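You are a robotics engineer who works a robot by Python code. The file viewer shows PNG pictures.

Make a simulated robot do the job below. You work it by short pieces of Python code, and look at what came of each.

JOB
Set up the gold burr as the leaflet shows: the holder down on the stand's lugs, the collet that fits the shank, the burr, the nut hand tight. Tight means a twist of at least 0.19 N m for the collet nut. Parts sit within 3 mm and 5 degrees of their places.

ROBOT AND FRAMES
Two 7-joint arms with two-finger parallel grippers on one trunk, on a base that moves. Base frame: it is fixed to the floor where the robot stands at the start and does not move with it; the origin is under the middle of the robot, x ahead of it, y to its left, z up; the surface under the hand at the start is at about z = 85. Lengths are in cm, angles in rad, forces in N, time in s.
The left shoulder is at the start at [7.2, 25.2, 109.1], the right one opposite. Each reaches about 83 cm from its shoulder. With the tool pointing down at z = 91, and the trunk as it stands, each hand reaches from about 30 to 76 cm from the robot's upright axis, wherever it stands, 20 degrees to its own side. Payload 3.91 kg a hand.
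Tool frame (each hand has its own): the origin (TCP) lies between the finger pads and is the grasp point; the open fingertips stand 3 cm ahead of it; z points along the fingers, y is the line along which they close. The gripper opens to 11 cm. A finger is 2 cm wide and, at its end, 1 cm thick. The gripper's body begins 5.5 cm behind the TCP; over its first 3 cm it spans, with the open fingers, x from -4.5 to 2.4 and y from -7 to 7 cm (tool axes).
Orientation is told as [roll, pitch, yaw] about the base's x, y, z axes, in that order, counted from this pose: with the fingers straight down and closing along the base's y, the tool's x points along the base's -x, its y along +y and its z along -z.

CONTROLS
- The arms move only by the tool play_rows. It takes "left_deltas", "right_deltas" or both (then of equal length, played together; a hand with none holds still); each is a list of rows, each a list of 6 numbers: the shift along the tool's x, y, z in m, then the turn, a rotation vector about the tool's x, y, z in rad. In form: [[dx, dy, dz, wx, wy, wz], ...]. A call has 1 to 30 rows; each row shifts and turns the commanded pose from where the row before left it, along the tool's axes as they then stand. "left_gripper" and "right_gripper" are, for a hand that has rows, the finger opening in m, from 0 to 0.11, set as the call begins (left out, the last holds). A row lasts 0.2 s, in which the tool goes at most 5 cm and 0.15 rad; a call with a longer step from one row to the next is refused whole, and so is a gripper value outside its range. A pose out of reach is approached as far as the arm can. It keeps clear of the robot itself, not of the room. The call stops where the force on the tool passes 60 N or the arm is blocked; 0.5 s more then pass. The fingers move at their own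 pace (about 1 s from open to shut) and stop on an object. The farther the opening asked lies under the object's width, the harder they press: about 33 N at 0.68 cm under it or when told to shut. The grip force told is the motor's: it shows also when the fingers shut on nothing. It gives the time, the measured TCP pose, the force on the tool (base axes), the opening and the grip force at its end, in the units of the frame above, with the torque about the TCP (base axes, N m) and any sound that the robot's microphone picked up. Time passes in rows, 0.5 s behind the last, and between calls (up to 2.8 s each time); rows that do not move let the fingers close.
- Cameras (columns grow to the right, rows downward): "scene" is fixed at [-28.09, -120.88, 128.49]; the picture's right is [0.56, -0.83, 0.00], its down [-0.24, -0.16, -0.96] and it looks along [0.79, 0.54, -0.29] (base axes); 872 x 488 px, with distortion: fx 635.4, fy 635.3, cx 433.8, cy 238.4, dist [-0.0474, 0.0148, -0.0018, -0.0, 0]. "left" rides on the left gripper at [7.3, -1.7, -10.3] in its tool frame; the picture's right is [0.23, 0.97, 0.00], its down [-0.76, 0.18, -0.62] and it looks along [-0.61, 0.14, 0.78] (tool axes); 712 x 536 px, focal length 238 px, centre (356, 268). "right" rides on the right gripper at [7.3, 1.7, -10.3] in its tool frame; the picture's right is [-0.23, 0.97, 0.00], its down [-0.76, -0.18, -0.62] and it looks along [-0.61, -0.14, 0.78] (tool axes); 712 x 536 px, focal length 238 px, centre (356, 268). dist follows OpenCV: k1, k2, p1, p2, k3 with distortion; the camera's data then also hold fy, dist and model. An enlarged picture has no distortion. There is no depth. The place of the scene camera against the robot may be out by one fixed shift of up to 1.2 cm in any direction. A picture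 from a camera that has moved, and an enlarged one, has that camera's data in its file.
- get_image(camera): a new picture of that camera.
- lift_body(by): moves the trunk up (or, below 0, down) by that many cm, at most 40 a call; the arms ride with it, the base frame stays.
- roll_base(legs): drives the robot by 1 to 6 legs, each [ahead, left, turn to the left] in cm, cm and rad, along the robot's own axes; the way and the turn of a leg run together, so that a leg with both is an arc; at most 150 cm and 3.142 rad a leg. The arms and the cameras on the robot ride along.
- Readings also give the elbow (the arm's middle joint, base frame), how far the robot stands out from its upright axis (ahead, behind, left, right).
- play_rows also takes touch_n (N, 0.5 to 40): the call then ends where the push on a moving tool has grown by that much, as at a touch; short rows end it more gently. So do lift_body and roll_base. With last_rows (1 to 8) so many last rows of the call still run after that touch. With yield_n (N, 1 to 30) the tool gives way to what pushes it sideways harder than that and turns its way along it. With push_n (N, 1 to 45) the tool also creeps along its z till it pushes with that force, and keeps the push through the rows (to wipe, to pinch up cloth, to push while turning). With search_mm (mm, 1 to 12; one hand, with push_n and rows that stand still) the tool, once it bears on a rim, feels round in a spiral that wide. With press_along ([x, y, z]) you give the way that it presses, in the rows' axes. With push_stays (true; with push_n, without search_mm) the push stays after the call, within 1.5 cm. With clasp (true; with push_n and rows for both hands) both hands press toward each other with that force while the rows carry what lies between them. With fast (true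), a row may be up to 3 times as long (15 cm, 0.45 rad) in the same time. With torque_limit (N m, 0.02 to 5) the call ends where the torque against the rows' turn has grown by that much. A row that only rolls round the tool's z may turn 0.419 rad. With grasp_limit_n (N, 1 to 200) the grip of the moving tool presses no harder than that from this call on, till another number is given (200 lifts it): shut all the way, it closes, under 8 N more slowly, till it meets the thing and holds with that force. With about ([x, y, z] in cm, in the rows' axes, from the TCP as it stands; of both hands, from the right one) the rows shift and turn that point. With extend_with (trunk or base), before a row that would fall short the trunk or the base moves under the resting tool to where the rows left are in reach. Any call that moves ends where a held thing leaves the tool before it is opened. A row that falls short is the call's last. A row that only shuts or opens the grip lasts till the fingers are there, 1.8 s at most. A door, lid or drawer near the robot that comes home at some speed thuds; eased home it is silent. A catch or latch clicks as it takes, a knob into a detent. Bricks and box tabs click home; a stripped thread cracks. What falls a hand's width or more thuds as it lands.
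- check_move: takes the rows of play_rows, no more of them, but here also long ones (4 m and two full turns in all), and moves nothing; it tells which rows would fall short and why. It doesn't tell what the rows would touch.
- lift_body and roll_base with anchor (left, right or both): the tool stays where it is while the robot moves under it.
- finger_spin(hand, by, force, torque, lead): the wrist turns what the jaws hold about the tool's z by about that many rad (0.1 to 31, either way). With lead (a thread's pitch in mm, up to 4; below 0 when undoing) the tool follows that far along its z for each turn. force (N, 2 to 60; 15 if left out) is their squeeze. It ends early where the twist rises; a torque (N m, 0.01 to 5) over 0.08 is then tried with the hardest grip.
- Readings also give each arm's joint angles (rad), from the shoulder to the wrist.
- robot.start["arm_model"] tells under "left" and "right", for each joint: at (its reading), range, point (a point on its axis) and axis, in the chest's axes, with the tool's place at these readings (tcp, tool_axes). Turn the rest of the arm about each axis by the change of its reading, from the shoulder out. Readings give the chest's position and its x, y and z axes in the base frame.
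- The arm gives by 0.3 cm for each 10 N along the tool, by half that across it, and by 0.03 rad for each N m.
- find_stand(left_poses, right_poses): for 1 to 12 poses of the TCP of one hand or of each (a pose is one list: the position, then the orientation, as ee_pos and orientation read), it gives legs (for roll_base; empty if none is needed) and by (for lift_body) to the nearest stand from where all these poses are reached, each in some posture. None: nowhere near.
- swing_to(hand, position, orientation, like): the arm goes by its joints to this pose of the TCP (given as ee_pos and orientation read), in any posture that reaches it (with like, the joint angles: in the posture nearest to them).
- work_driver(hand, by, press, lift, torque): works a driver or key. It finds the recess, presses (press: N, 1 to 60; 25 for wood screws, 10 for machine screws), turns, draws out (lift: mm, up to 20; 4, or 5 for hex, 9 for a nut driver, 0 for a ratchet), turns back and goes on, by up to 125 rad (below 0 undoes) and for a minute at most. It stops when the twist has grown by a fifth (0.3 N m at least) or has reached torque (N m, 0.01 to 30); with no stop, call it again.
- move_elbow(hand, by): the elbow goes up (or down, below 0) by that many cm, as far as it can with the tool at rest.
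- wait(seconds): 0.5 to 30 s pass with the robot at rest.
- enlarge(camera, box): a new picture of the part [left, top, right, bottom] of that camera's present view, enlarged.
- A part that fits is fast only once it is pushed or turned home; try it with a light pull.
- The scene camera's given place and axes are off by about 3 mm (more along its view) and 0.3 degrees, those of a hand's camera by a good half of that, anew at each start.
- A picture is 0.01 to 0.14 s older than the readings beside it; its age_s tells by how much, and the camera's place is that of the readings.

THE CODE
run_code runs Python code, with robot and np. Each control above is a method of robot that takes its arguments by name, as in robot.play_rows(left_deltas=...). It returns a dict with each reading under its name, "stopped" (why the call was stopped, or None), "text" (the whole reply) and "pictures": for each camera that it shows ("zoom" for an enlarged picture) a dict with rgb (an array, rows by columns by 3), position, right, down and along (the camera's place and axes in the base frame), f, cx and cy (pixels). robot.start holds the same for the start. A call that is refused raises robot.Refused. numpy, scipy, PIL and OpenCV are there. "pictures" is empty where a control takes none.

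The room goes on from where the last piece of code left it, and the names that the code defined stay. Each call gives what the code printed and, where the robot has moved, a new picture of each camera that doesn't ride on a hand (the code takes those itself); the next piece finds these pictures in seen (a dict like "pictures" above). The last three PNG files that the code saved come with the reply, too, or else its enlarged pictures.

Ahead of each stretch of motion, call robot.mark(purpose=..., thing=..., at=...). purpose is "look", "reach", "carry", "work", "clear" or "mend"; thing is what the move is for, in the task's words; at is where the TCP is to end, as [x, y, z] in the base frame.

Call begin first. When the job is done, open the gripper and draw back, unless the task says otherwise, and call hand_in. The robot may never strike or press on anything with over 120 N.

Request:
begin()

```text
The code runs in /workdir/runs/start0.
time: 0.0
left_ee_pos: [43.2, -1.73, 119.04]
left_orientation: [0.0, 0.001, 0.0]
left_contact_force: [0.0, -0.5, 0.2]
left_wrist_torque: [-0.02, 0.0, 0.03]
left_width: 11.01
left_gripper_force: 0.0
left_joint angles: [2.531, 0.08, -1.215, 1.367, 1.951, -2.011, 1.452]
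left_elbow: [37.05, 25.16, 123.58]
right_ee_pos: [32.31, -41.44, 120.75]
right_orientation: [0.001, 0.0, -0.001]
right_contact_force: [-0.1, -0.5, 1.5]
right_wrist_torque: [0.04, -0.03, 0.02]
right_width: 10.99
right_gripper_force: 0.2
right_joint angles: [0.665, 2.056, 0.515, 1.871, -0.859, 1.967, -2.594]
right_elbow: [7.38, -54.14, 126.05]
trunk travel left (down, up): [-35.5, 15.9]
robot x, y, heading: [-0.19, -0.15, 0.005]
stands out: [48.1, 30.5, 32.2, 61.8]
chest position: [5.49, -0.1, 110.04]
chest axes: [[0.8623, 0.0, -0.5063], [0.0, 1.0, 0.0], [0.5063, 0.0, 0.8623]]
at 0 s; pictures: scene
```

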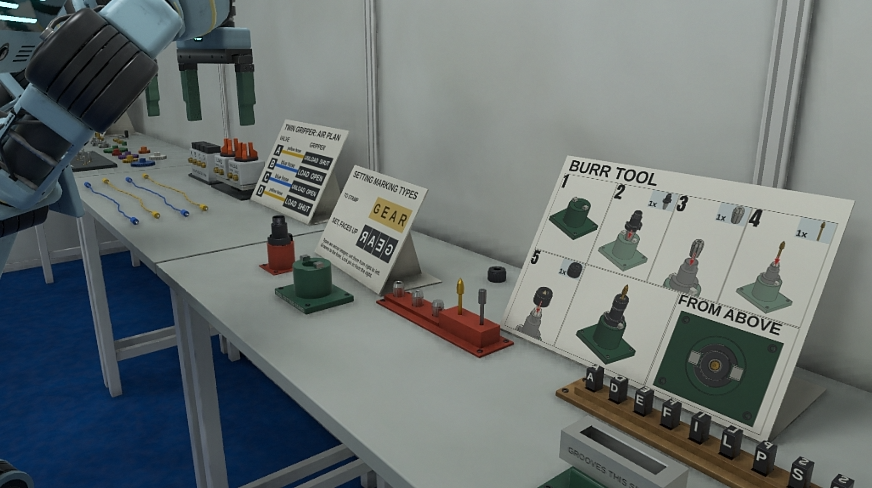

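```python
from PIL import Image
import cv2
def save(p,name):
    Image.fromarray(p['rgb'].astype(np.uint8)).save(name)
print(robot.start.keys())
r=robot.enlarge(camera="scene",box=[490,140,872,450]); save(r['pictures']['zoom'],'a.png')
print({k:v for k,v in r['pictures']['zoom'].items() if k!='rgb'}, r['pictures']['zoom']['rgb'].shape)
r=robot.enlarge(camera="scene",box=[240,200,380,320]); save(r['pictures']['zoom'],'b.png')
r=robot.enlarge(camera="scene",box=[370,250,530,370]); save(r['pictures']['zoom'],'c.png')
print(robot.start['arm_model'])
```

```text
dict_keys(['stopped', 'text', 'time', 'left_ee_pos', 'left_orientation', 'left_contact_force', 'left_wrist_torque', 'left_width', 'left_gripper_force', 'left_joint angles', 'left_elbow', 'right_ee_pos', 'right_orientation', 'right_contact_force', 'right_wrist_torque', 'right_width', 'right_gripper_force', 'right_joint angles', 'right_elbow', 'trunk travel left (down, up)', 'robot x, y, heading', 'stands out', 'chest position', 'chest axes', 'pictures', 'arm_model'])
{'position': array([ -28.09, -120.88,  128.49]), 'right': array([ 0.5595, -0.8288,  0.    ]), 'down': array([-0.24  , -0.162 , -0.9572]), 'along': array([ 0.7933,  0.5355, -0.2895]), 'f': 974.7, 'cx': 160.8, 'cy': 153.1, 'age_s': 0.085} (487, 872, 3)
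{'left': {'at': [2.53143, 0.08063, -1.21423, 1.36729, 1.95128, -2.0101, 1.45211], 'range': [[-1.15192, 2.96706], [-0.40143, 2.56563], [-2.56563, 2.56563], [0.03491, 2.51327], [-2.86234, 2.86234], [-2.00713, 2.00713], [-3.00197, 3.00197]], 'point': [[2.0, 18.2, 0.0], [2.0, 25.2, 0.0], [7.7, 26.0, 8.16], [20.28, 25.08, 27.97], [20.9, 17.05, 34.36], [18.34, -1.72, 43.16], [21.13, -1.72, 38.42]], 'axis': [[0.0, -1.0, 0.0], [-0.8196, 0.0, 0.573], [-0.5711, -0.0805, -0.8169], [0.7841, -0.3479, -0.5139], [0.1224, 0.8985, -0.4215], [-0.8561, -0.1193, -0.5028], [-0.5065, 0.0002, 0.8623]], 'slides': [False, False, False, False, False, False, False], 'tcp': [27.97, -1.73, 26.78], 'tool_axes': [[-0.8623, -0.0009, -0.5065], [-0.0007, 1.0, -0.0006], [0.5065, -0.0002, -0.8623]]}, 'right': {'at': [0.66445, 2.05565, 0.5147, 1.87047, -0.85818, 1.96786, -2.59356], 'range': [[-1.15192, 2.96706], [-0.40143, 2.56563], [-2.56563, 2.56563], [0.03491, 2.51327], [-2.86234, 2.86234], [-2.00713, 2.00713], [-3.00197, 3.00197]], 'point': [[2.0, -18.2, 0.0], [2.0, -25.2, 0.0], [-0.87, -34.03, 3.66], [-6.31, -53.96, 14.85], [-2.02, -51.57, 23.88], [8.07, -41.53, 39.17], [10.86, -41.53, 34.43]], 'axis': [[0.0, -1.0, 0.0], [-0.7873, 0.0, -0.6166], [-0.2873, -0.8848, 0.3669], [-0.8624, 0.4056, 0.3028], [0.483, 0.4804, 0.7321], [-0.4492, 0.8536, -0.2637], [0.5064, 0.0001, -0.8623]], 'slides': [False, False, False, False, False, False, False], 'tcp': [17.69, -41.53, 22.79], 'tool_axes': [[-0.8623, 0.0001, -0.5064], [0.0, 1.0, 0.0002], [0.5064, 0.0001, -0.8623]]}}
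at 0 s; pictures: a.png, b.png, c.png
```

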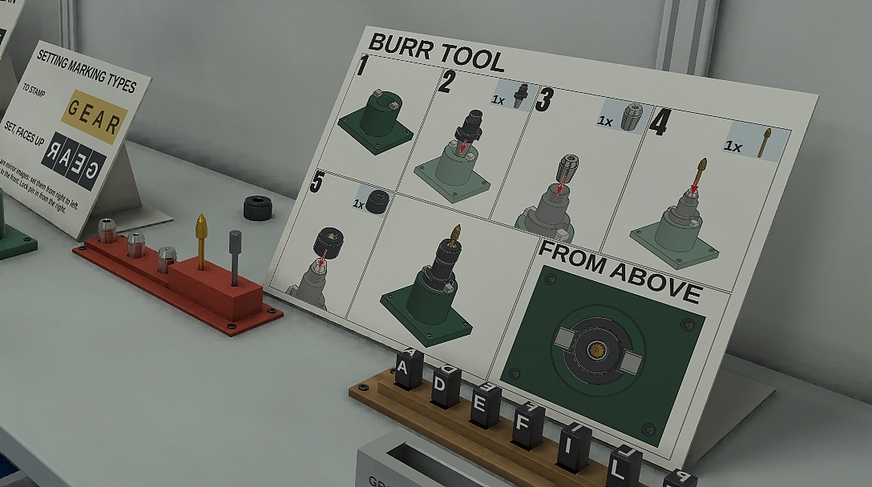

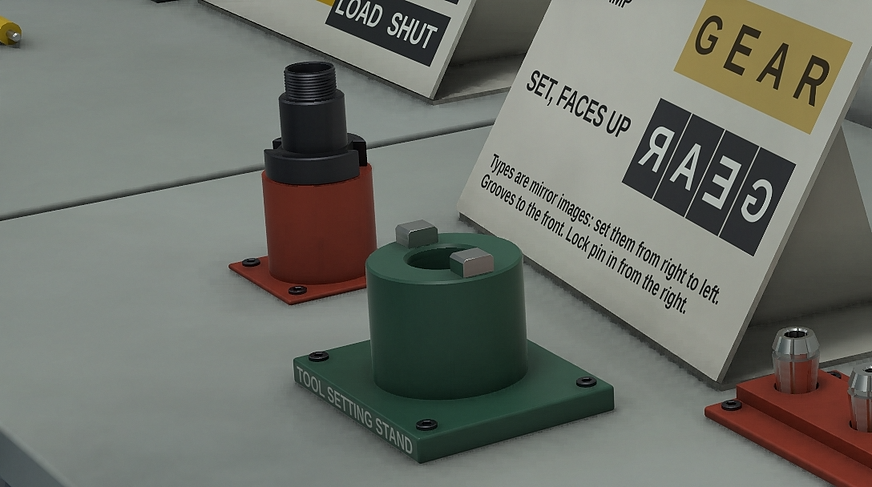

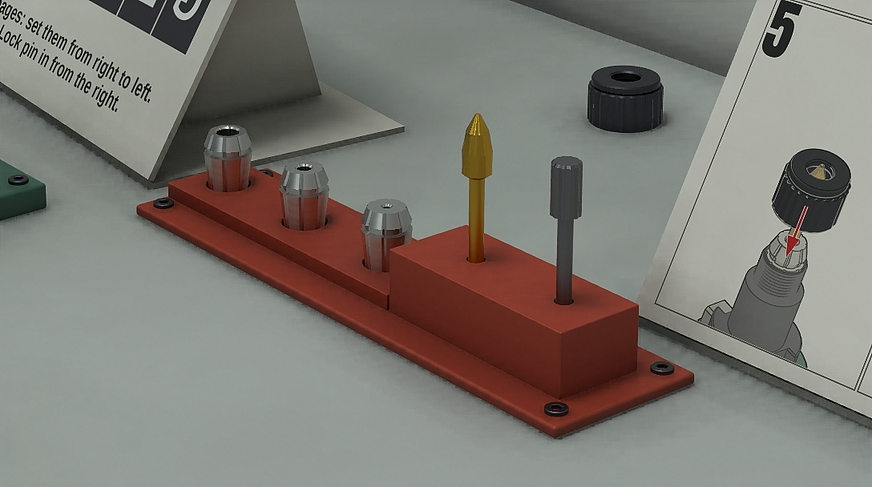

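```python
r=robot.enlarge(camera="scene",box=[520,160,760,310]); save(r['pictures']['zoom'],'a.png')
r=robot.get_image(camera="left"); L0=r['pictures']['left']; save(L0,'b.png')
r=robot.get_image(camera="right"); R0=r['pictures']['right']; save(R0,'c.png')
for p in (L0,R0): print({k:v for k,v in p.items() if k!='rgb'})
print({k:v for k,v in robot.start['pictures']['scene'].items() if k!='rgb'})
```

```text
{'position': array([ 36.01,  -3.39, 129.39]), 'right': array([-2.291e-01,  9.734e-01, -4.000e-04]), 'down': array([0.7608, 0.1794, 0.6236]), 'along': array([ 0.6071,  0.1426, -0.7818]), 'f': 237.7, 'cx': 356.0, 'cy': 268.0, 'age_s': 0.045}
{'position': array([ 25.04, -39.77, 131.19]), 'right': array([ 2.272e-01,  9.738e-01, -9.000e-04]), 'down': array([ 0.7617, -0.1773,  0.6231]), 'along': array([ 0.6066, -0.1423, -0.7821]), 'f': 237.7, 'cx': 356.0, 'cy': 268.0, 'age_s': 0.017}
{'position': array([ -28.09, -120.88,  128.49]), 'right': array([ 0.5595, -0.8288,  0.    ]), 'down': array([-0.24  , -0.162 , -0.9572]), 'along': array([ 0.7933,  0.5355, -0.2895]), 'f': 635.4, 'cx': 433.8, 'cy': 238.4, 'fy': 635.3, 'dist': array([-0.0474,  0.0148, -0.0018, -0.    ,  0.    ]), 'model': 'radial', 'age_s': 0.085}
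at 0 s; pictures: a.png, b.png, c.png
```

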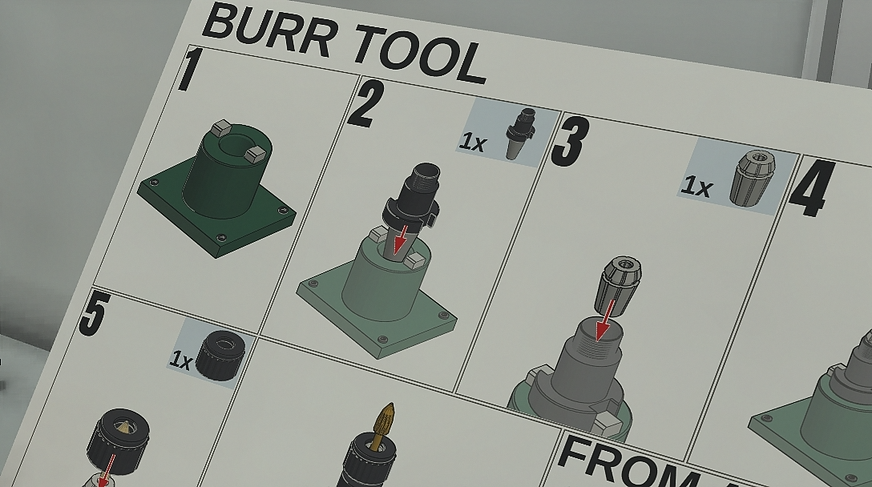

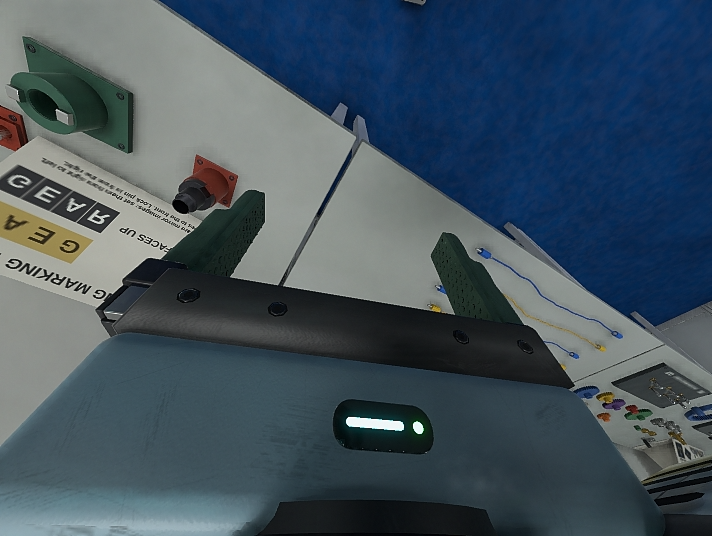

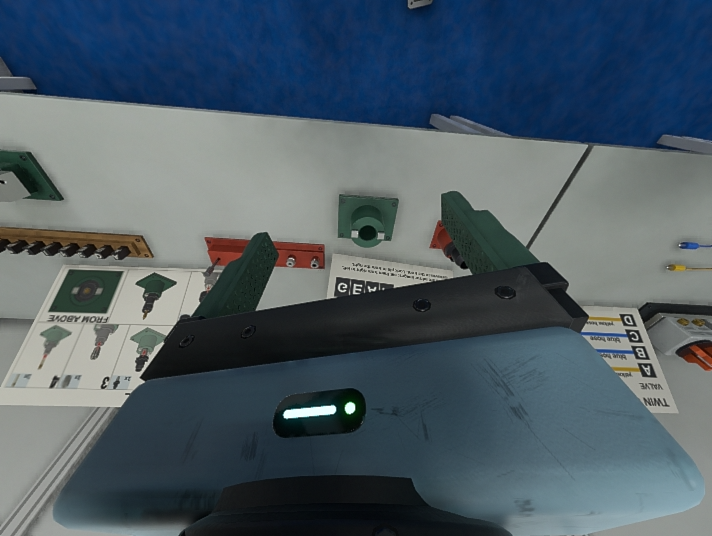

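```python
def zoom(cam,box,name=None):
    r=robot.enlarge(camera=cam,box=[int(b) for b in box]); p=r['pictures']['zoom']
    if name: save(p,name)
    return p
def info(p): print({k:v for k,v in p.items() if k!='rgb'},p['rgb'].shape)
ZR1=zoom('right',[320,180,420,255],'a.png'); info(ZR1)
ZL1=zoom('left',[0,25,160,160],'b.png'); info(ZL1)
ZL2=zoom('left',[150,140,260,225],'c.png'); info(ZL2)
```

```text
{'position': array([ 25.04, -39.77, 131.19]), 'right': array([ 2.272e-01,  9.738e-01, -9.000e-04]), 'down': array([ 0.7617, -0.1773,  0.6231]), 'along': array([ 0.6066, -0.1423, -0.7821]), 'f': 1692.6, 'cx': 256.3, 'cy': 627.6, 'age_s': 0.017} (536, 712, 3)
{'position': array([ 36.01,  -3.39, 129.39]), 'right': array([-2.291e-01,  9.734e-01, -4.000e-04]), 'down': array([0.7608, 0.1794, 0.6236]), 'along': array([ 0.6071,  0.1426, -0.7818]), 'f': 943.8, 'cx': 1413.5, 'cy': 964.8, 'age_s': 0.045} (536, 712, 3)
{'position': array([ 36.01,  -3.39, 129.39]), 'right': array([-2.291e-01,  9.734e-01, -4.000e-04]), 'down': array([0.7608, 0.1794, 0.6236]), 'along': array([ 0.6071,  0.1426, -0.7818]), 'f': 1499.0, 'cx': 1308.2, 'cy': 807.2, 'age_s': 0.045} (536, 712, 3)
at 0 s; pictures: a.png, b.png, c.png
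```

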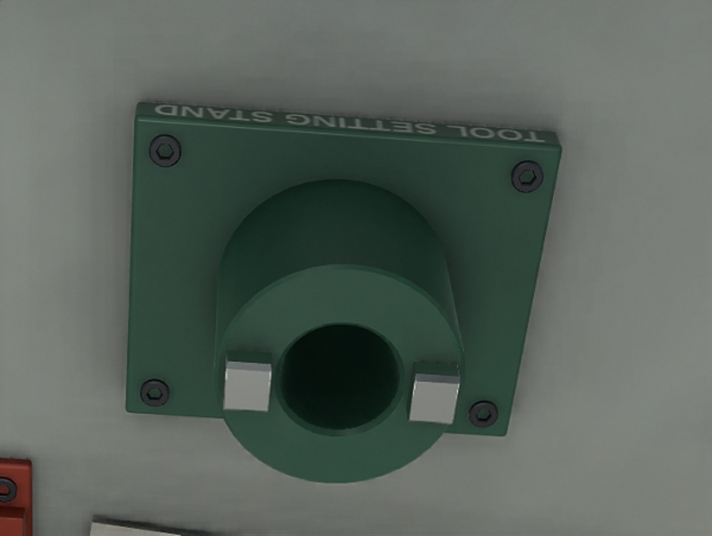

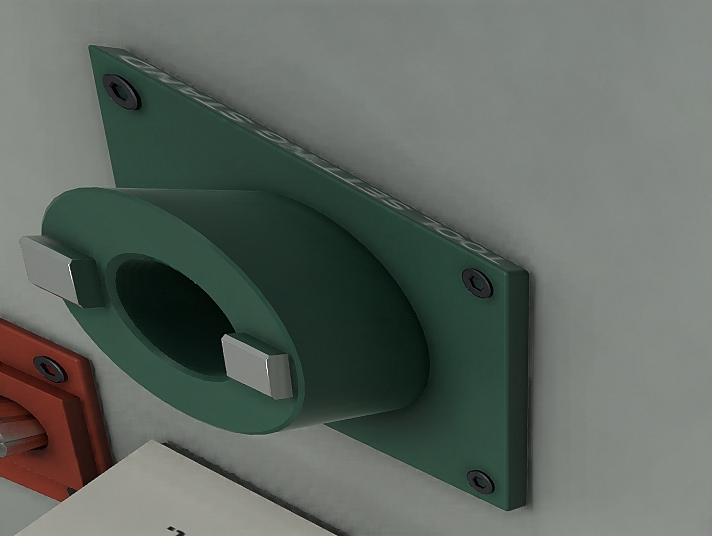

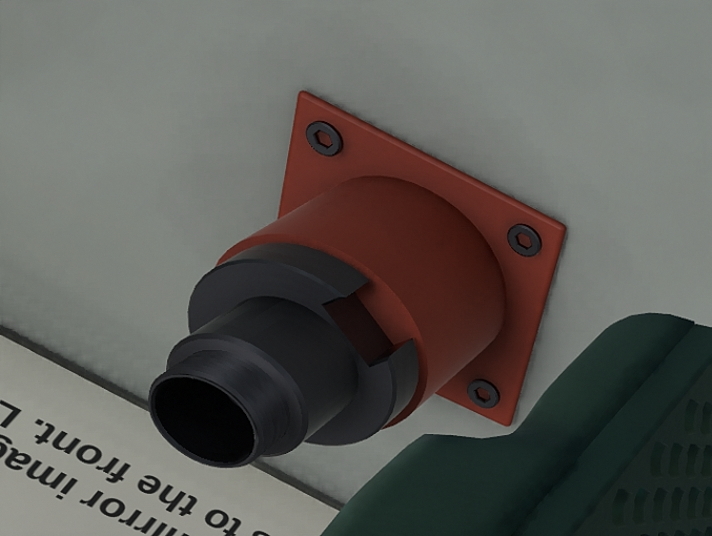

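```python
def ray(p,u,v):
    d=np.array(p['along'])+np.array(p['right'])*(u-p['cx'])/p['f']+np.array(p['down'])*(v-p['cy'])/p['f']
    return np.array(p['position'],float),d/np.linalg.norm(d)
def tri(*obs):
    A=np.zeros((3,3));b=np.zeros(3);rs=[]
    for p,u,v in obs:
        o,d=ray(p,u,v);M=np.eye(3)-np.outer(d,d);A+=M;b+=M@o;rs.append((o,M))
    x=np.linalg.solve(A,b)
    return x.round(2),[round(float(np.linalg.norm(M@(x-o))),2) for o,M in rs]
def onz(p,u,v,z):
    o,d=ray(p,u,v);return (o+d*(z-o[2])/d[2])
def proj(p,X):
    q=np.array(X,float)-p['position'];z=q@p['along']
    return np.stack([p['cx']+p['f']*(q@p['right'])/z,p['cy']+p['f']*(q@p['down'])/z],-1)
ZS1=zoom('scene',[240,200,380,320]); ZS2=zoom('scene',[370,250,530,370]); info(ZS1); info(ZS2)
print('near right',tri((ZR1,165,151),(ZL1,122,92)),tri((ZR1,165,151),(ZL1,122,92),(ZS1,427,424)))
print('near left',tri((ZR1,527,176),(ZL1,477,283)),tri((ZR1,527,176),(ZL1,477,283),(ZS1,318,356)))
print('far left',tri((ZR1,483,413),(ZL1,481,482)))
print('far right',tri((ZR1,154,392),(ZS1,586,380)))
print('bore',tri((ZR1,340,376),(ZL1,170,318)),tri((ZR1,340,376),(ZL1,170,318),(ZS1,445,257)))
print('lug R',tri((ZR1,247,390),(ZL1,47,270)),tri((ZR1,247,390),(ZL1,47,270),(ZS1,471,256)))
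print('lug L',tri((ZR1,435,402),(ZL1,248,367)),tri((ZR1,435,402),(ZL1,248,367),(ZS1,416,227)))
print('holder top',tri((ZL2,203,421),(ZS1,309,68)))
print('holder screws',tri((ZL2,324,138),(ZS1,297,290)),tri((ZL2,524,240),(ZS1,251,261)))
ZS3=zoom('scene',[250,205,320,280],'a.png')
ZR2=zoom('right',[195,220,335,300],'b.png')
ZS4=zoom('scene',[385,270,505,335],'c.png')
```

```text
{'position': array([ -28.09, -120.88,  128.49]), 'right': array([ 0.5595, -0.8288,  0.    ]), 'down': array([-0.24  , -0.162 , -0.9572]), 'along': array([ 0.7933,  0.5355, -0.2895]), 'f': 2566.4, 'cx': 938.2, 'cy': 155.1, 'age_s': 0.085} (487, 872, 3)
{'position': array([ -28.09, -120.88,  128.49]), 'right': array([ 0.5595, -0.8288,  0.    ]), 'down': array([-0.24  , -0.162 , -0.9572]), 'along': array([ 0.7933,  0.5355, -0.2895]), 'f': 2566.4, 'cx': 370.2, 'cy': -46.9, 'age_s': 0.085} (487, 872, 3)
near right (array([ 42.93, -46.59,  86.1 ]), [0.0, 0.0]) (array([ 43.  , -46.65,  86.13]), [0.09, 0.09, 0.18])
near left (array([ 46.  , -36.89,  86.06]), [0.03, 0.03]) (array([ 46.03, -36.9 ,  86.13]), [0.09, 0.04, 0.12])
far left (array([ 53.44, -39.23,  86.05]), [0.06, 0.06])
far right (array([ 50.42, -49.01,  86.2 ]), [0.16, 0.16])
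bore (array([ 48.04, -42.87,  91.53]), [0.11, 0.11]) (array([ 48.17, -43.  ,  91.42]), [0.22, 0.04, 0.19])
lug R (array([ 47.35, -45.26,  92.26]), [0.0, 0.0]) (array([ 47.45, -45.38,  92.17]), [0.1, 0.07, 0.14])
lug L (array([ 48.91, -40.49,  92.18]), [0.01, 0.01]) (array([ 48.98, -40.55,  92.15]), [0.09, 0.05, 0.13])
holder top (array([ 56.84, -25.7 ,  95.6 ]), [0.03, 0.03])
holder screws (array([ 53.45, -27.44,  85.22]), [0.03, 0.03]) (array([ 55.09, -22.26,  85.26]), [0.04, 0.04])
at 0 s; pictures: a.png, b.png, c.png
```

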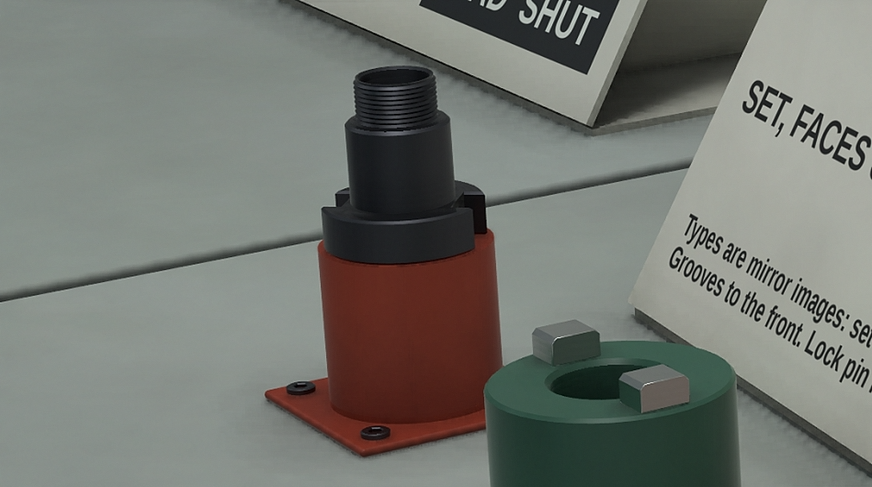

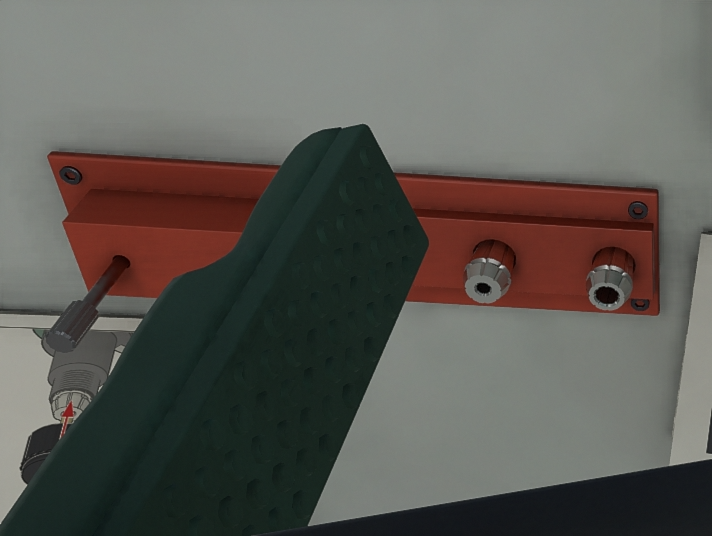

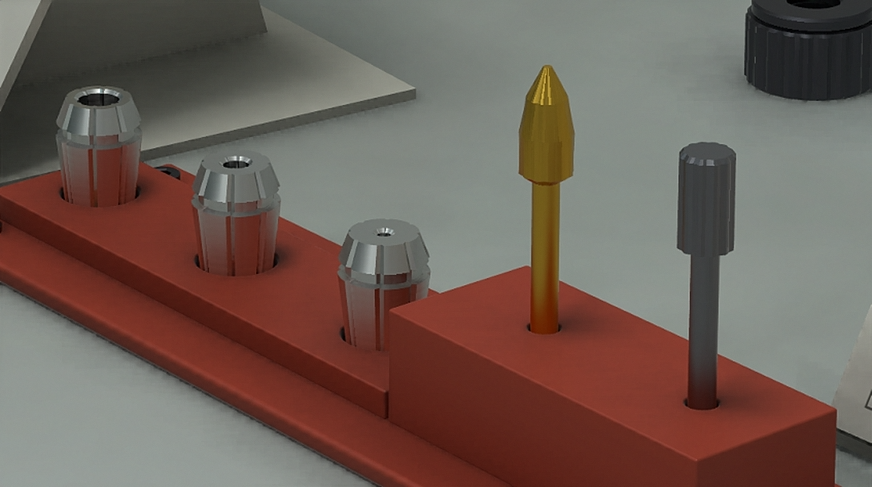

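```python
info(ZS4); info(ZR2)
c1=tri((ZR2,608,295),(ZS4,98,96)); c2=tri((ZR2,483,288),(ZS4,236,162)); print(c1,c2)
gb=tri((ZR2,121,262),(ZS4,702,404)); gt=tri((ZR2,59,343),(ZS4,707,149)); print(gb,gt)
print('rack screws',tri((ZR2,638,210),(ZS2,162,203)),tri((ZR2,71,175),(ZS2,556,409)))
print('gold base',onz(ZS4,545,328,gb[0][2]),'c3',onz(ZS4,384,233,c2[0][2]))
print('nut base?',onz(ZS2,625,118,84.9))
ZS5=zoom('scene',[390,275,450,320],'a.png');info(ZS5)
ZS6=zoom('scene',[440,260,515,325],'b.png');info(ZS6)
ZS7=zoom('scene',[500,240,660,375],'c.png');info(ZS7)
```

```text
{'position': array([ -28.09, -120.88,  128.49]), 'right': array([ 0.5595, -0.8288,  0.    ]), 'down': array([-0.24  , -0.162 , -0.9572]), 'along': array([ 0.7933,  0.5355, -0.2895]), 'f': 4608.7, 'cx': 354.6, 'cy': -222.4, 'age_s': 0.085} (487, 872, 3)
{'position': array([ 25.04, -39.77, 131.19]), 'right': array([ 2.272e-01,  9.738e-01, -9.000e-04]), 'down': array([ 0.7617, -0.1773,  0.6231]), 'along': array([ 0.6066, -0.1423, -0.7821]), 'f': 1209.0, 'cx': 818.8, 'cy': 308.7, 'age_s': 0.017} (536, 712, 3)
(array([ 55.52, -56.72,  88.42]), [0.2, 0.2]) (array([ 53.87, -62.03,  88.42]), [0.19, 0.19])
(array([ 49.14, -77.37,  87.96]), [0.17, 0.17]) (array([ 49.12, -77.34,  93.63]), [0.21, 0.21])
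rack screws (array([ 53.22, -54.88,  85.42]), [0.13, 0.13]) (array([ 45.79, -79.01,  85.38]), [0.2, 0.2])
gold base [ 50.97495874 -72.51150453  87.96      ] c3 [ 52.57019224 -67.23494968  88.42      ]
nut base? [ 75.41079252 -65.88942766  84.9       ]
{'position': array([ -28.09, -120.88,  128.49]), 'right': array([ 0.5595, -0.8288,  0.    ]), 'down': array([-0.24  , -0.162 , -0.9572]), 'along': array([ 0.7933,  0.5355, -0.2895]), 'f': 6869.5, 'cx': 585.6, 'cy': -396.2, 'age_s': 0.085} (487, 872, 3)
{'position': array([ -28.09, -120.88,  128.49]), 'right': array([ 0.5595, -0.8288,  0.    ]), 'down': array([-0.24  , -0.162 , -0.9572]), 'along': array([ 0.7933,  0.5355, -0.2895]), 'f': 4750.3, 'cx': 108.5, 'cy': -161.9, 'age_s': 0.085} (487, 872, 3)
{'position': array([ -28.09, -120.88,  128.49]), 'right': array([ 0.5595, -0.8288,  0.    ]), 'down': array([-0.24  , -0.162 , -0.9572]), 'along': array([ 0.7933,  0.5355, -0.2895]), 'f': 2269.8, 'cx': -89.9, 'cy': -5.9, 'age_s': 0.085} (487, 872, 3)
at 0 s; pictures: a.png, b.png, c.png
```

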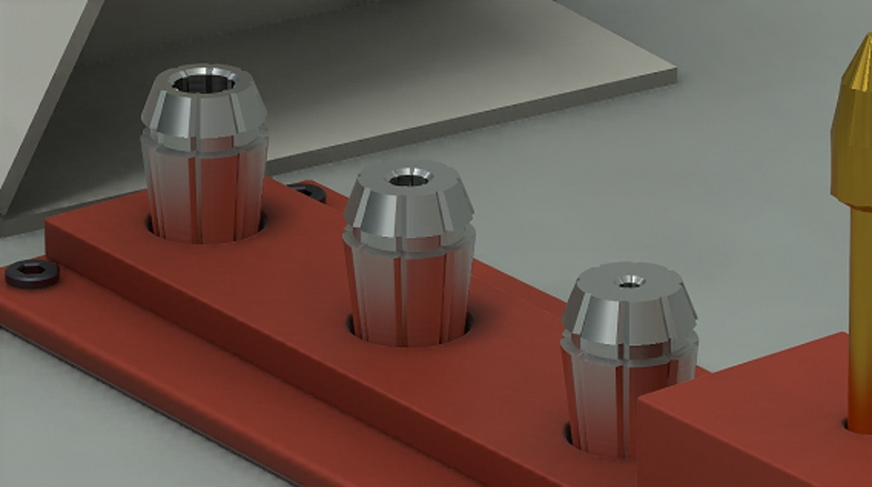

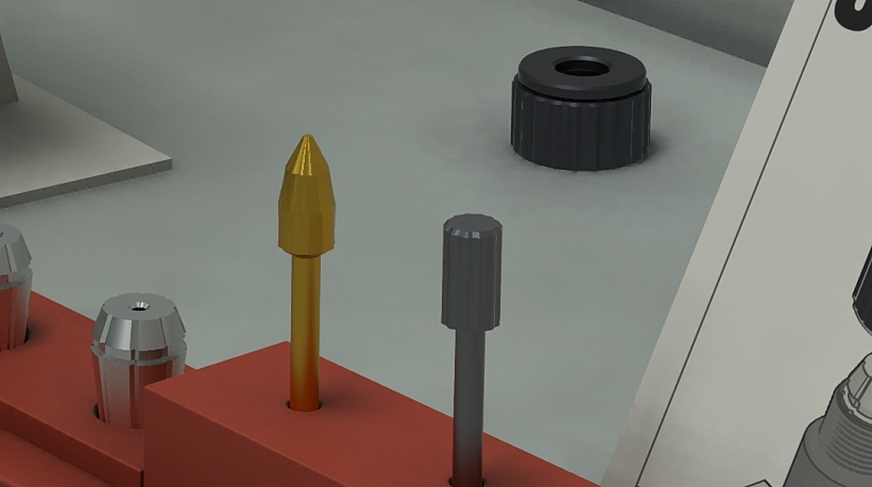

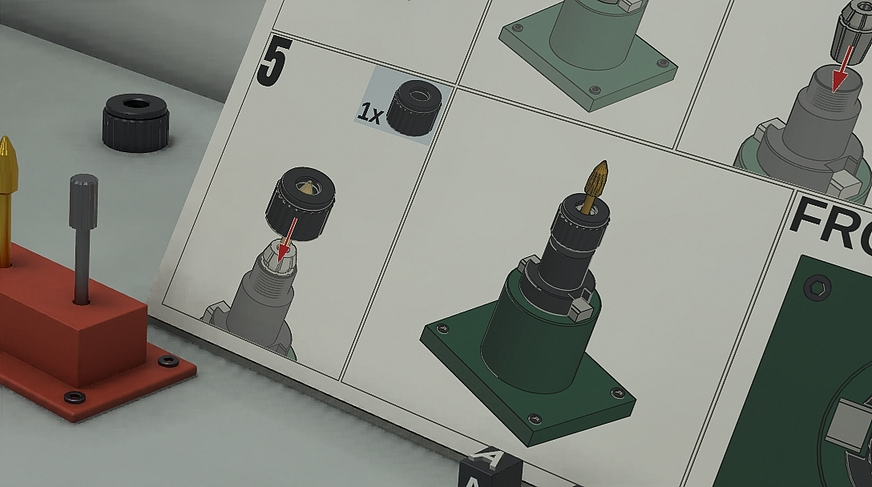

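```python
S0=robot.start['pictures']['scene']
def und(u,v):
    K=np.array([[S0['f'],0,S0['cx']],[0,S0['fy'],S0['cy']],[0,0,1]])
    q=cv2.undistortPoints(np.array([[[u,v]]],float),K,S0['dist'],P=K)[0,0];return q
th=np.radians(-17.7); U=np.array([np.cos(th),np.sin(th),0]); V=np.array([-np.sin(th),np.cos(th),0])
def uv(X): return np.array([X@U,X@V,X[2]]).round(1)
for nm,px in [('edge',(100,97)),('edge',(400,124)),('edge',(585,143))]:
    X=onz(R0,*px,84.9);print(nm,X.round(1),uv(X))
for nm,px in [('edge',(160,266)),('edge',(400,472)),('mark sign FL',(315,252)),('mark sign FR',(380,293)),('mark sign BR',(442,282)),('leaf FL',(501,328)),('leaf FR',(766,444)),('leaf BR',(826,392)),('back edge',(430,235)),('back edge',(519,268))]:
    X=onz(S0,*und(*px),84.9);print(nm,X.round(1),uv(X))
X=tri((R0,0,405),(S0,*und(854,200)));print('leaf top R?',X)
def onv(p,u,v,vv):
    o,d=ray(p,u,v);return o+d*(vv-o@V)/(d@V)
for nm,px,ref in [('mark top L',(355,166),(315,252)),('mark top R',(429,188),(380,293)),('leaf top L',(568,156),(501,328)),('leaf top R',(854,200),(766,444))]:
    vv=onz(S0,*und(*ref),84.9)@V; X=onv(S0,*und(*px),vv);print(nm,X.round(1),uv(X))
y=th
poses=[[56.8,-25.7,95.3,0,0,y],[56.8,-25.7,103,0,0,y],[48.1,-42.9,96.5,0,0,y],[48.1,-42.9,108,0,0,y],[53.9,-62,90.3,0,0,y],[51,-72.5,94.5,0,0,y],[75.4,-65.9,88.4,0,0,y],[75.4,-65.9,100,0,0,y]]
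print(robot.find_stand(right_poses=poses))
print(robot.find_stand(right_poses=poses[:6]))
```

```text
edge [ 18.  -79.8  84.9] [ 41.4 -70.6  84.9]
edge [ 32.5 -34.   84.9] [ 41.3 -22.5  84.9]
edge [42.8 -2.7 84.9] [41.6 10.4 84.9]
edge [42.8 -4.1 84.9] [42.   9.1 84.9]
edge [ 17.5 -85.7  84.9] [ 42.8 -76.3  84.9]
mark sign FL [ 68.  -24.3  84.9] [72.1 -2.5 84.9]
mark sign FR [ 56.9 -51.5  84.9] [ 69.9 -31.8  84.9]
mark sign BR [ 68.1 -57.8  84.9] [ 82.5 -34.4  84.9]
leaf FL [ 55.9 -77.3  84.9] [ 76.8 -56.6  84.9]
leaf FR [  44.8 -117.9   84.9] [ 78.5 -98.7  84.9]
leaf BR [  61.9 -123.1   84.9] [ 96.4 -98.4  84.9]
back edge [ 93.2 -37.9  84.9] [100.3  -7.8  84.9]
back edge [ 83.7 -66.5  84.9] [100.  -37.9  84.9]
leaf top R? (array([  59.05, -121.79,  111.18]), [0.29, 0.29])
mark top L [ 78.5 -27.6 102.9] [ 83.2  -2.5 102.9]
mark top R [ 67.9 -55.  103.1] [ 81.4 -31.8 103.1]
leaf top L [ 69.2 -81.5 111.4] [ 90.8 -56.6 111.4]
leaf top R [  56.9 -121.8  111.9] [ 91.3 -98.7 111.9]
{'stopped': None, 'text': 'legs: [[22.5, -37.5, 0.0]]\nby: 10.0', 'legs': [[22.5, -37.5, 0.0]], 'by': 10.0, 'pictures': {}}
{'stopped': None, 'text': 'legs: [[15.0, -7.5, 0.0]]\nby: 0.0', 'legs': [[15.0, -7.5, 0.0]], 'by': 0.0, 'pictures': {}}
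at 0 s; pictures: scene
```

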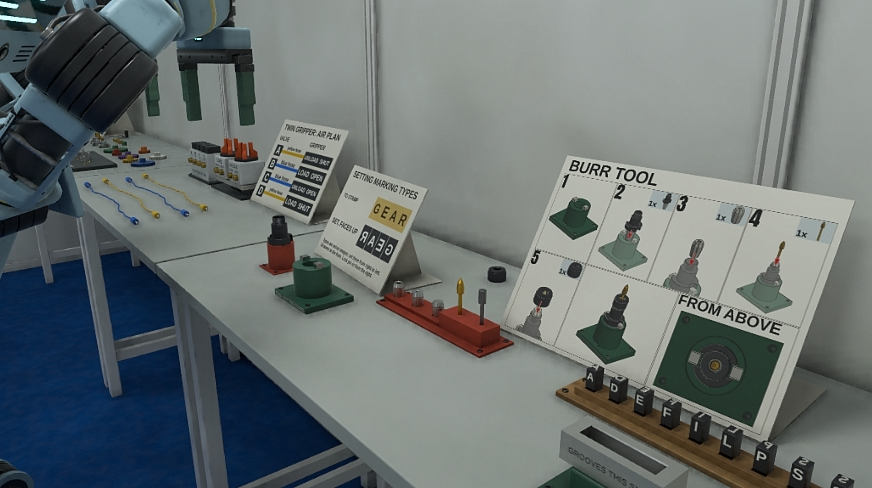

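```python
z=zoom('right',[340,0,712,200],'a.png')
z=zoom('left',[200,0,520,160],'b.png')
z=zoom('scene',[0,150,440,488],'c.png')
```

```text
at 0 s; pictures: a.png, b.png, c.png
```

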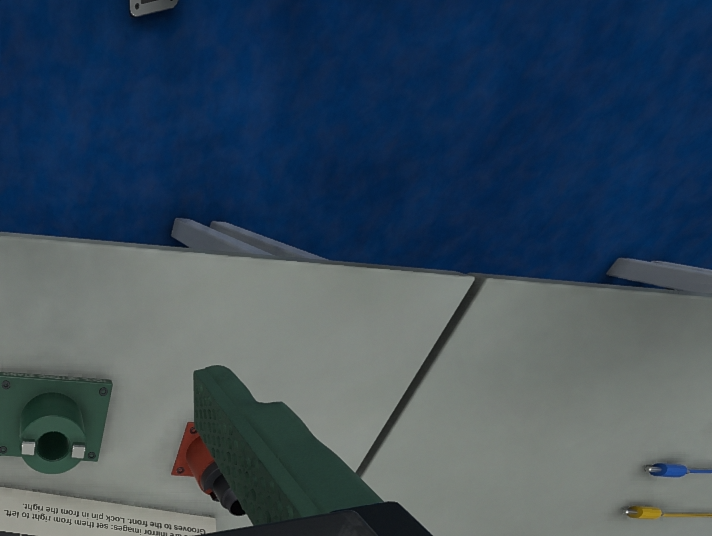

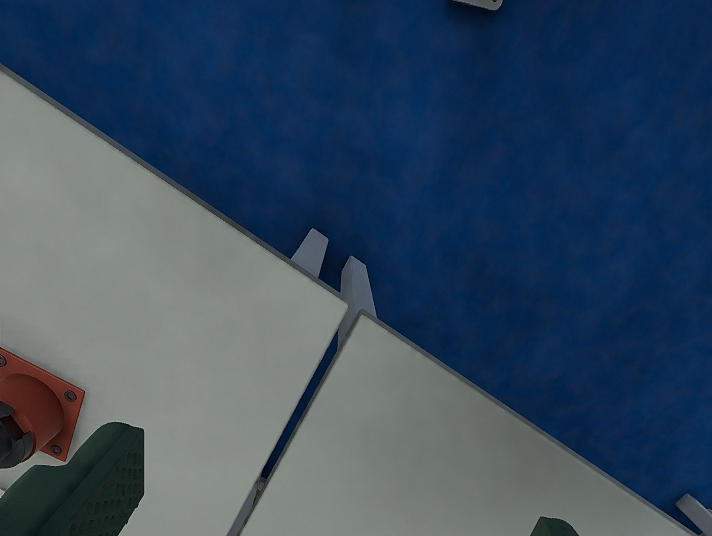

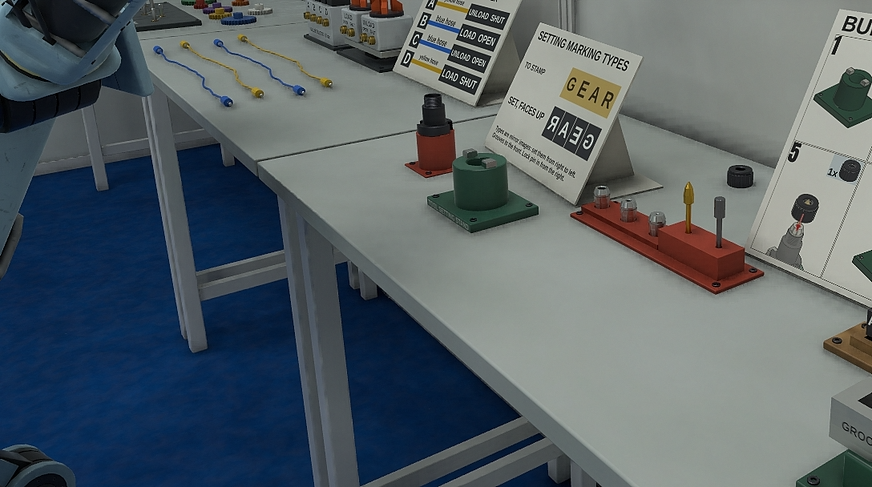

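```python
from scipy.spatial.transform import Rotation as Rot
from scipy.optimize import least_squares
AM=robot.start['arm_model']
def fk(h,q):
    m=AM[h];R=np.eye(3);t=np.zeros(3);pts=[]
    for i in range(7):
        a=np.array(m['axis'][i]);p=np.array(m['point'][i])
        pts.append(R@p+t)
        Ri=Rot.from_rotvec(a/np.linalg.norm(a)*(q[i]-m['at'][i])).as_matrix()
        t=R@(p-Ri@p)+t;R=R@Ri
    return R@np.array(m['tcp'])+t,R@np.array(m['tool_axes']).T,pts
RD=np.diag([-1.,1,-1])
def Rof(o): return Rot.from_euler('xyz',o).as_matrix()@RD
C0=np.array(robot.start['chest position']);CA=np.array(robot.start['chest axes']).T
for h in('left','right'):
    p,R,pts=fk(h,robot.start[h+'_joint angles']);print(C0+CA@p,(CA@R).round(2),[(C0+CA@x).round(0) for x in pts])
def ik(h,P,o,C,A,q0,w=0.3):
    rg=np.array(AM[h]['range']);Rt=Rof(o)
    def f(q):
        p,R,_=fk(h,q)
        return np.r_[C+A@p-P,30*Rot.from_matrix(Rt.T@A@R).as_rotvec(),w*(q-q0)]
    s=least_squares(f,np.clip(q0,rg[:,0]+.01,rg[:,1]-.01),bounds=(rg[:,0],rg[:,1]))
    return s.x,np.linalg.norm(s.fun[:6]),[C+A@x for x in fk(h,s.x)[2]]
for ub,vb in[(24,-21)]:
    B=ub*U+vb*V;Rz=Rot.from_euler('z',th).as_matrix();C=B+Rz@C0;A=Rz@CA;print(B)
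    q=np.array(robot.start['right_joint angles'])
    for P in [poses[4],poses[3],poses[5],poses[7],poses[6],poses[3],poses[2]]:
        q,e,pts=ik('right',np.array(P[:3]),P[3:],C,A,q);print(P[:3],q.round(2),round(e,2),uv(pts[3]))
    q=np.array(robot.start['left_joint angles'])
    for P in [poses[1],poses[0],poses[3],poses[2]]:
        q,e,pts=ik('left',np.array(P[:3]),P[3:],C,A,q);print('L',P[:3],q.round(2),round(e,2),uv(pts[3]))
z=zoom('scene',[0,180,160,320],'a.png')
ZL3=zoom('left',[165,160,235,220],'b.png');info(ZL3)
ZR3=zoom('right',[420,210,490,275],'c.png');info(ZR3)
```

```text
[ 43.17408022  -1.83019984 118.9302776 ] [[-1. -0. -0.]
 [-0.  1.  0.]
 [ 0.  0. -1.]] [array([  7.,  18., 109.]), array([  7.,  25., 109.]), array([ 16.,  26., 113.]), array([ 37.,  25., 124.]), array([ 41.,  17., 129.]), array([ 43.,  -2., 138.]), array([ 43.,  -2., 132.])]
[ 32.29030726 -41.61968851 120.75259207] [[-1. -0.  0.]
 [-0.  1. -0.]
 [-0. -0. -1.]] [array([  7., -18., 109.]), array([  7., -25., 109.]), array([  7., -34., 114.]), array([  8., -54., 126.]), array([ 16., -52., 132.]), array([ 32., -42., 140.]), array([ 32., -42., 134.])]
[ 16.47918127 -27.30268457   0.        ]
[53.9, -62, 90.3] [-0.32  2.55  0.65  2.02 -1.16  0.95 -2.12] 0.01 [ 54.4 -63.2 126.1]
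[48.1, -42.9, 108] [-0.46  2.57  1.57  2.15 -1.    1.49 -1.57] 4.19 [ 56.  -61.9 125.2]
[51, -72.5, 94.5] [-0.68  2.04  1.27  1.97 -1.41  1.53 -2.29] 0.0 [ 48.1 -74.6 114.4]
[75.4, -65.9, 100] [-0.87  2.57  1.57  1.28 -1.47  1.58 -2.43] 6.71 [ 60.4 -61.9 113.9]
[75.4, -65.9, 88.4] [-1.07  2.57  1.57  1.29 -1.6   1.44 -2.43] 6.16 [ 60.7 -61.9 108.2]
[48.1, -42.9, 108] [-0.46  2.57  1.57  2.15 -1.    1.5  -1.57] 4.19 [ 56.  -61.9 125.1]
[48.1, -42.9, 96.5] [-0.81  2.57  1.57  2.28 -1.35  1.47 -1.44] 4.07 [ 60.  -61.9 115.7]
L [56.8, -25.7, 103] [ 2.23  0.66 -1.27  2.17  1.88 -1.82  1.57] 0.01 [ 58.9  22.3 113.4]
L [56.8, -25.7, 95.3] [ 2.09  0.69 -1.37  2.25  1.68 -1.73  1.56] 0.0 [ 58.7  23.1 109.2]
L [48.1, -42.9, 108] [ 2.38  0.06 -1.28  1.79  1.92 -1.8   1.81] 0.0 [ 63.1   3.3 119. ]
L [48.1, -42.9, 96.5] [ 2.2   0.09 -1.46  1.92  1.71 -1.65  1.85] 0.0 [ 64.4   4.  112.7]
{'position': array([ 36.01,  -3.39, 129.39]), 'right': array([-2.291e-01,  9.734e-01, -4.000e-04]), 'down': array([0.7608, 0.1794, 0.6236]), 'along': array([ 0.6071,  0.1426, -0.7818]), 'f': 2123.6, 'cx': 1749.6, 'cy': 964.8, 'age_s': 0.045} (536, 712, 3)
{'position': array([ 25.04, -39.77, 131.19]), 'right': array([ 2.272e-01,  9.738e-01, -9.000e-04]), 'down': array([ 0.7617, -0.1773,  0.6231]), 'along': array([ 0.6066, -0.1423, -0.7821]), 'f': 1960.3, 'cx': -460.4, 'cy': 478.3, 'age_s': 0.017} (536, 712, 3)
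at 0 s; pictures: a.png, b.png, c.png
```

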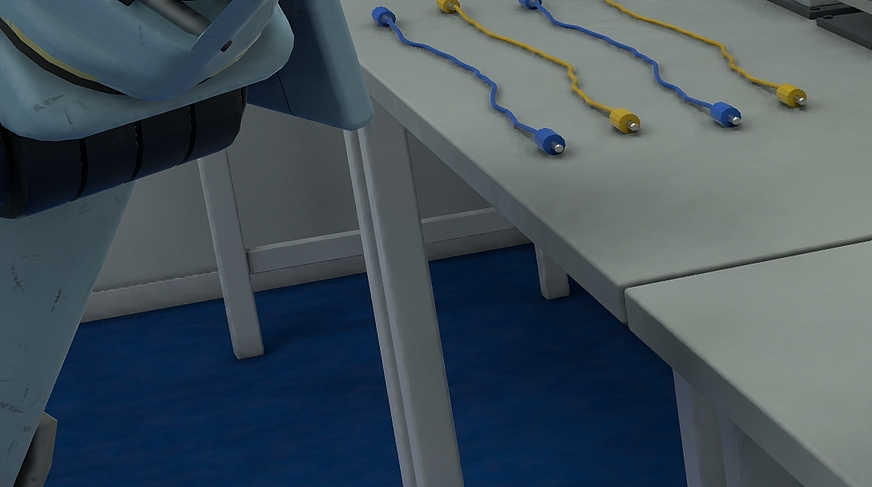

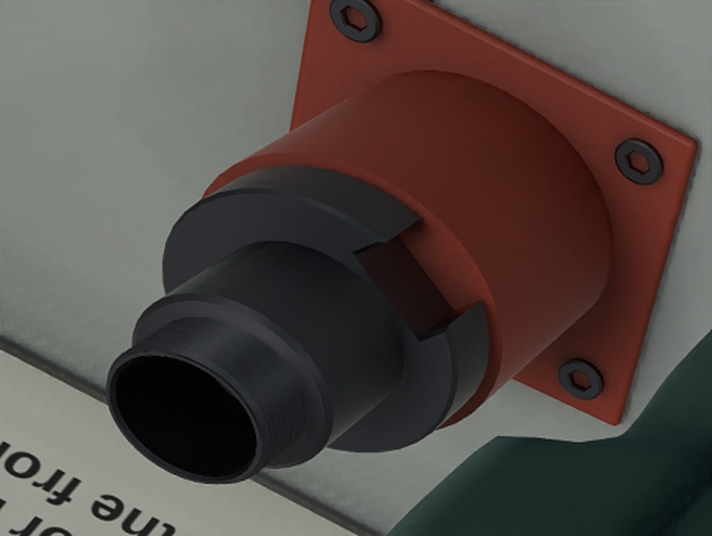

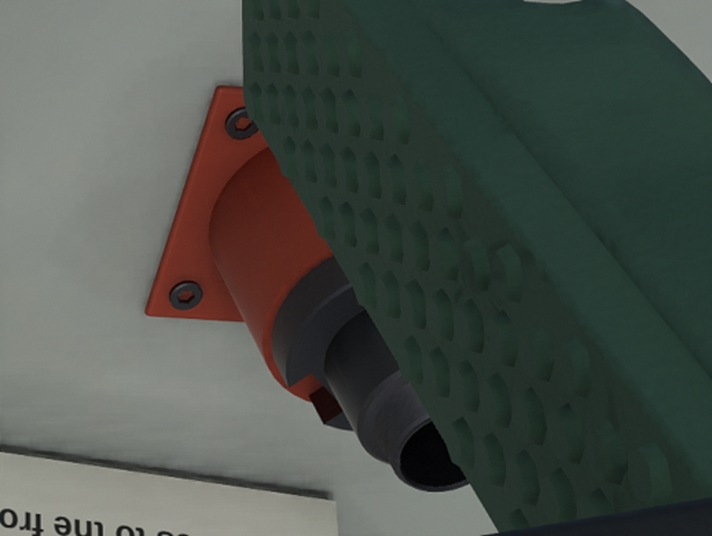

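```python
def ikm(h,P,o,C,A,q0):
    rg=np.array(AM[h]['range']);Rt=Rof(o)
    def f(q):
        p,R,_=fk(h,q);m=np.minimum(q-rg[:,0],rg[:,1]-q)
        return np.r_[C+A@p-P,30*Rot.from_matrix(Rt.T@A@R).as_rotvec(),0.1*(q-q0),2*np.maximum(0,0.4-m)]
    s=least_squares(f,np.clip(q0,rg[:,0]+.01,rg[:,1]-.01),bounds=(rg[:,0],rg[:,1]),max_nfev=25)
    m=np.minimum(s.x-rg[:,0],rg[:,1]-s.x)
    return s.x,np.linalg.norm(s.fun[:6]),m.min(),int(m.argmin())
for ub,vb,hd in[(21,-22,0),(22,-22,-6),(22,-26,-6),(21,-26,0),(23,-20,-10),(20,-19,-3)]:
    B=ub*U+vb*V;Rz=Rot.from_euler('z',np.radians(hd)).as_matrix();C=B+Rz@C0;A=Rz@CA;print(ub,vb,hd,B.round(1))
    q=np.array(robot.start['right_joint angles']);out=[]
    for P in [poses[4],poses[3],poses[5],poses[7],poses[6],poses[2]]:
        q,e,m,j=ikm('right',np.array(P[:3]),P[3:],C,A,q);out.append((round(e,1),round(m,2),j,round(q[3],2)))
    print('  R',[tuple(map(float,o)) for o in out])
    q=np.array(robot.start['left_joint angles']);out=[]
    for P in [poses[1],poses[0],poses[3],poses[2]]:
        q,e,m,j=ikm('left',np.array(P[:3]),P[3:],C,A,q);out.append((round(e,1),round(m,2),j,round(q[3],2)))
    print('  L',[tuple(map(float,o)) for o in out])
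```

```text
21 -22 0 [ 13.3 -27.3   0. ]
  R [(0.0, 0.32, 3.0, 2.19), (0.0, 0.17, 1.0, 2.21), (0.0, 0.31, 5.0, 2.12), (0.0, 0.19, 1.0, 1.13), (0.0, 0.19, 1.0, 1.19), (0.0, 0.15, 3.0, 2.36)]
  L [(0.0, 0.4, 5.0, 1.78), (0.0, 0.51, 5.0, 1.84), (0.0, 0.19, 1.0, 1.43), (0.0, 0.19, 1.0, 1.57)]
22 -22 -6 [ 14.3 -27.6   0. ]
  R [(0.0, 0.38, 3.0, 2.14), (0.1, 0.05, 1.0, 2.14), (0.0, 0.4, 5.0, 2.08), (0.1, 0.02, 1.0, 1.03), (0.1, 0.03, 1.0, 1.09), (0.1, 0.06, 1.0, 2.29)]
  L [(0.0, 0.4, 5.0, 1.92), (0.0, 0.51, 5.0, 1.99), (0.0, 0.31, 1.0, 1.57), (0.0, 0.31, 1.0, 1.71)]
22 -26 -6 [ 13.1 -31.5   0. ]
  R [(0.0, 0.39, 1.0, 2.12), (2.2, 0.0, 1.0, 2.11), (0.0, 0.41, 3.0, 2.11), (1.4, 0.0, 1.0, 1.09), (0.8, 0.0, 1.0, 1.1), (2.0, 0.0, 1.0, 2.24)]
  L [(0.0, 0.4, 5.0, 1.96), (0.0, 0.49, 3.0, 2.03), (0.0, 0.4, 5.0, 1.68), (0.0, 0.42, 1.0, 1.82)]
21 -26 0 [ 12.1 -31.2   0. ]
  R [(0.0, 0.34, 3.0, 2.18), (0.1, 0.05, 1.0, 2.12), (0.0, 0.36, 3.0, 2.15), (0.1, 0.11, 1.0, 1.1), (0.1, 0.11, 1.0, 1.16), (0.1, 0.06, 1.0, 2.27)]
  L [(0.0, 0.4, 5.0, 1.81), (0.0, 0.51, 5.0, 1.88), (0.0, 0.31, 1.0, 1.54), (0.0, 0.31, 1.0, 1.68)]
23 -20 -10 [ 15.8 -26.    0. ]
  R [(0.0, 0.39, 1.0, 2.12), (0.1, 0.03, 1.0, 2.15), (0.0, 0.4, 5.0, 2.05), (1.0, 0.0, 1.0, 1.06), (0.4, 0.0, 1.0, 1.07), (0.1, 0.03, 1.0, 2.3)]
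  L [(0.0, 0.4, 5.0, 2.0), (0.0, 0.44, 3.0, 2.07), (0.0, 0.33, 1.0, 1.61), (0.0, 0.32, 1.0, 1.74)]
20 -19 -3 [ 13.3 -24.2   0. ]
  R [(0.0, 0.4, 3.0, 2.11), (0.0, 0.21, 1.0, 2.19), (0.0, 0.38, 5.0, 2.01), (0.1, 0.11, 1.0, 0.98), (0.1, 0.12, 1.0, 1.05), (0.0, 0.17, 3.0, 2.34)]
  L [(0.0, 0.4, 5.0, 1.75), (0.0, 0.51, 5.0, 1.82), (0.0, 0.15, 1.0, 1.35), (0.0, 0.15, 1.0, 1.49)]
at 0 s; pictures: none, as the robot has not moved
```

```python
z=zoom('scene',[0,0,300,260],'a.png')
z=zoom('scene',[0,120,160,240],'b.png')
```

```text
at 0 s; pictures: a.png, b.png
```

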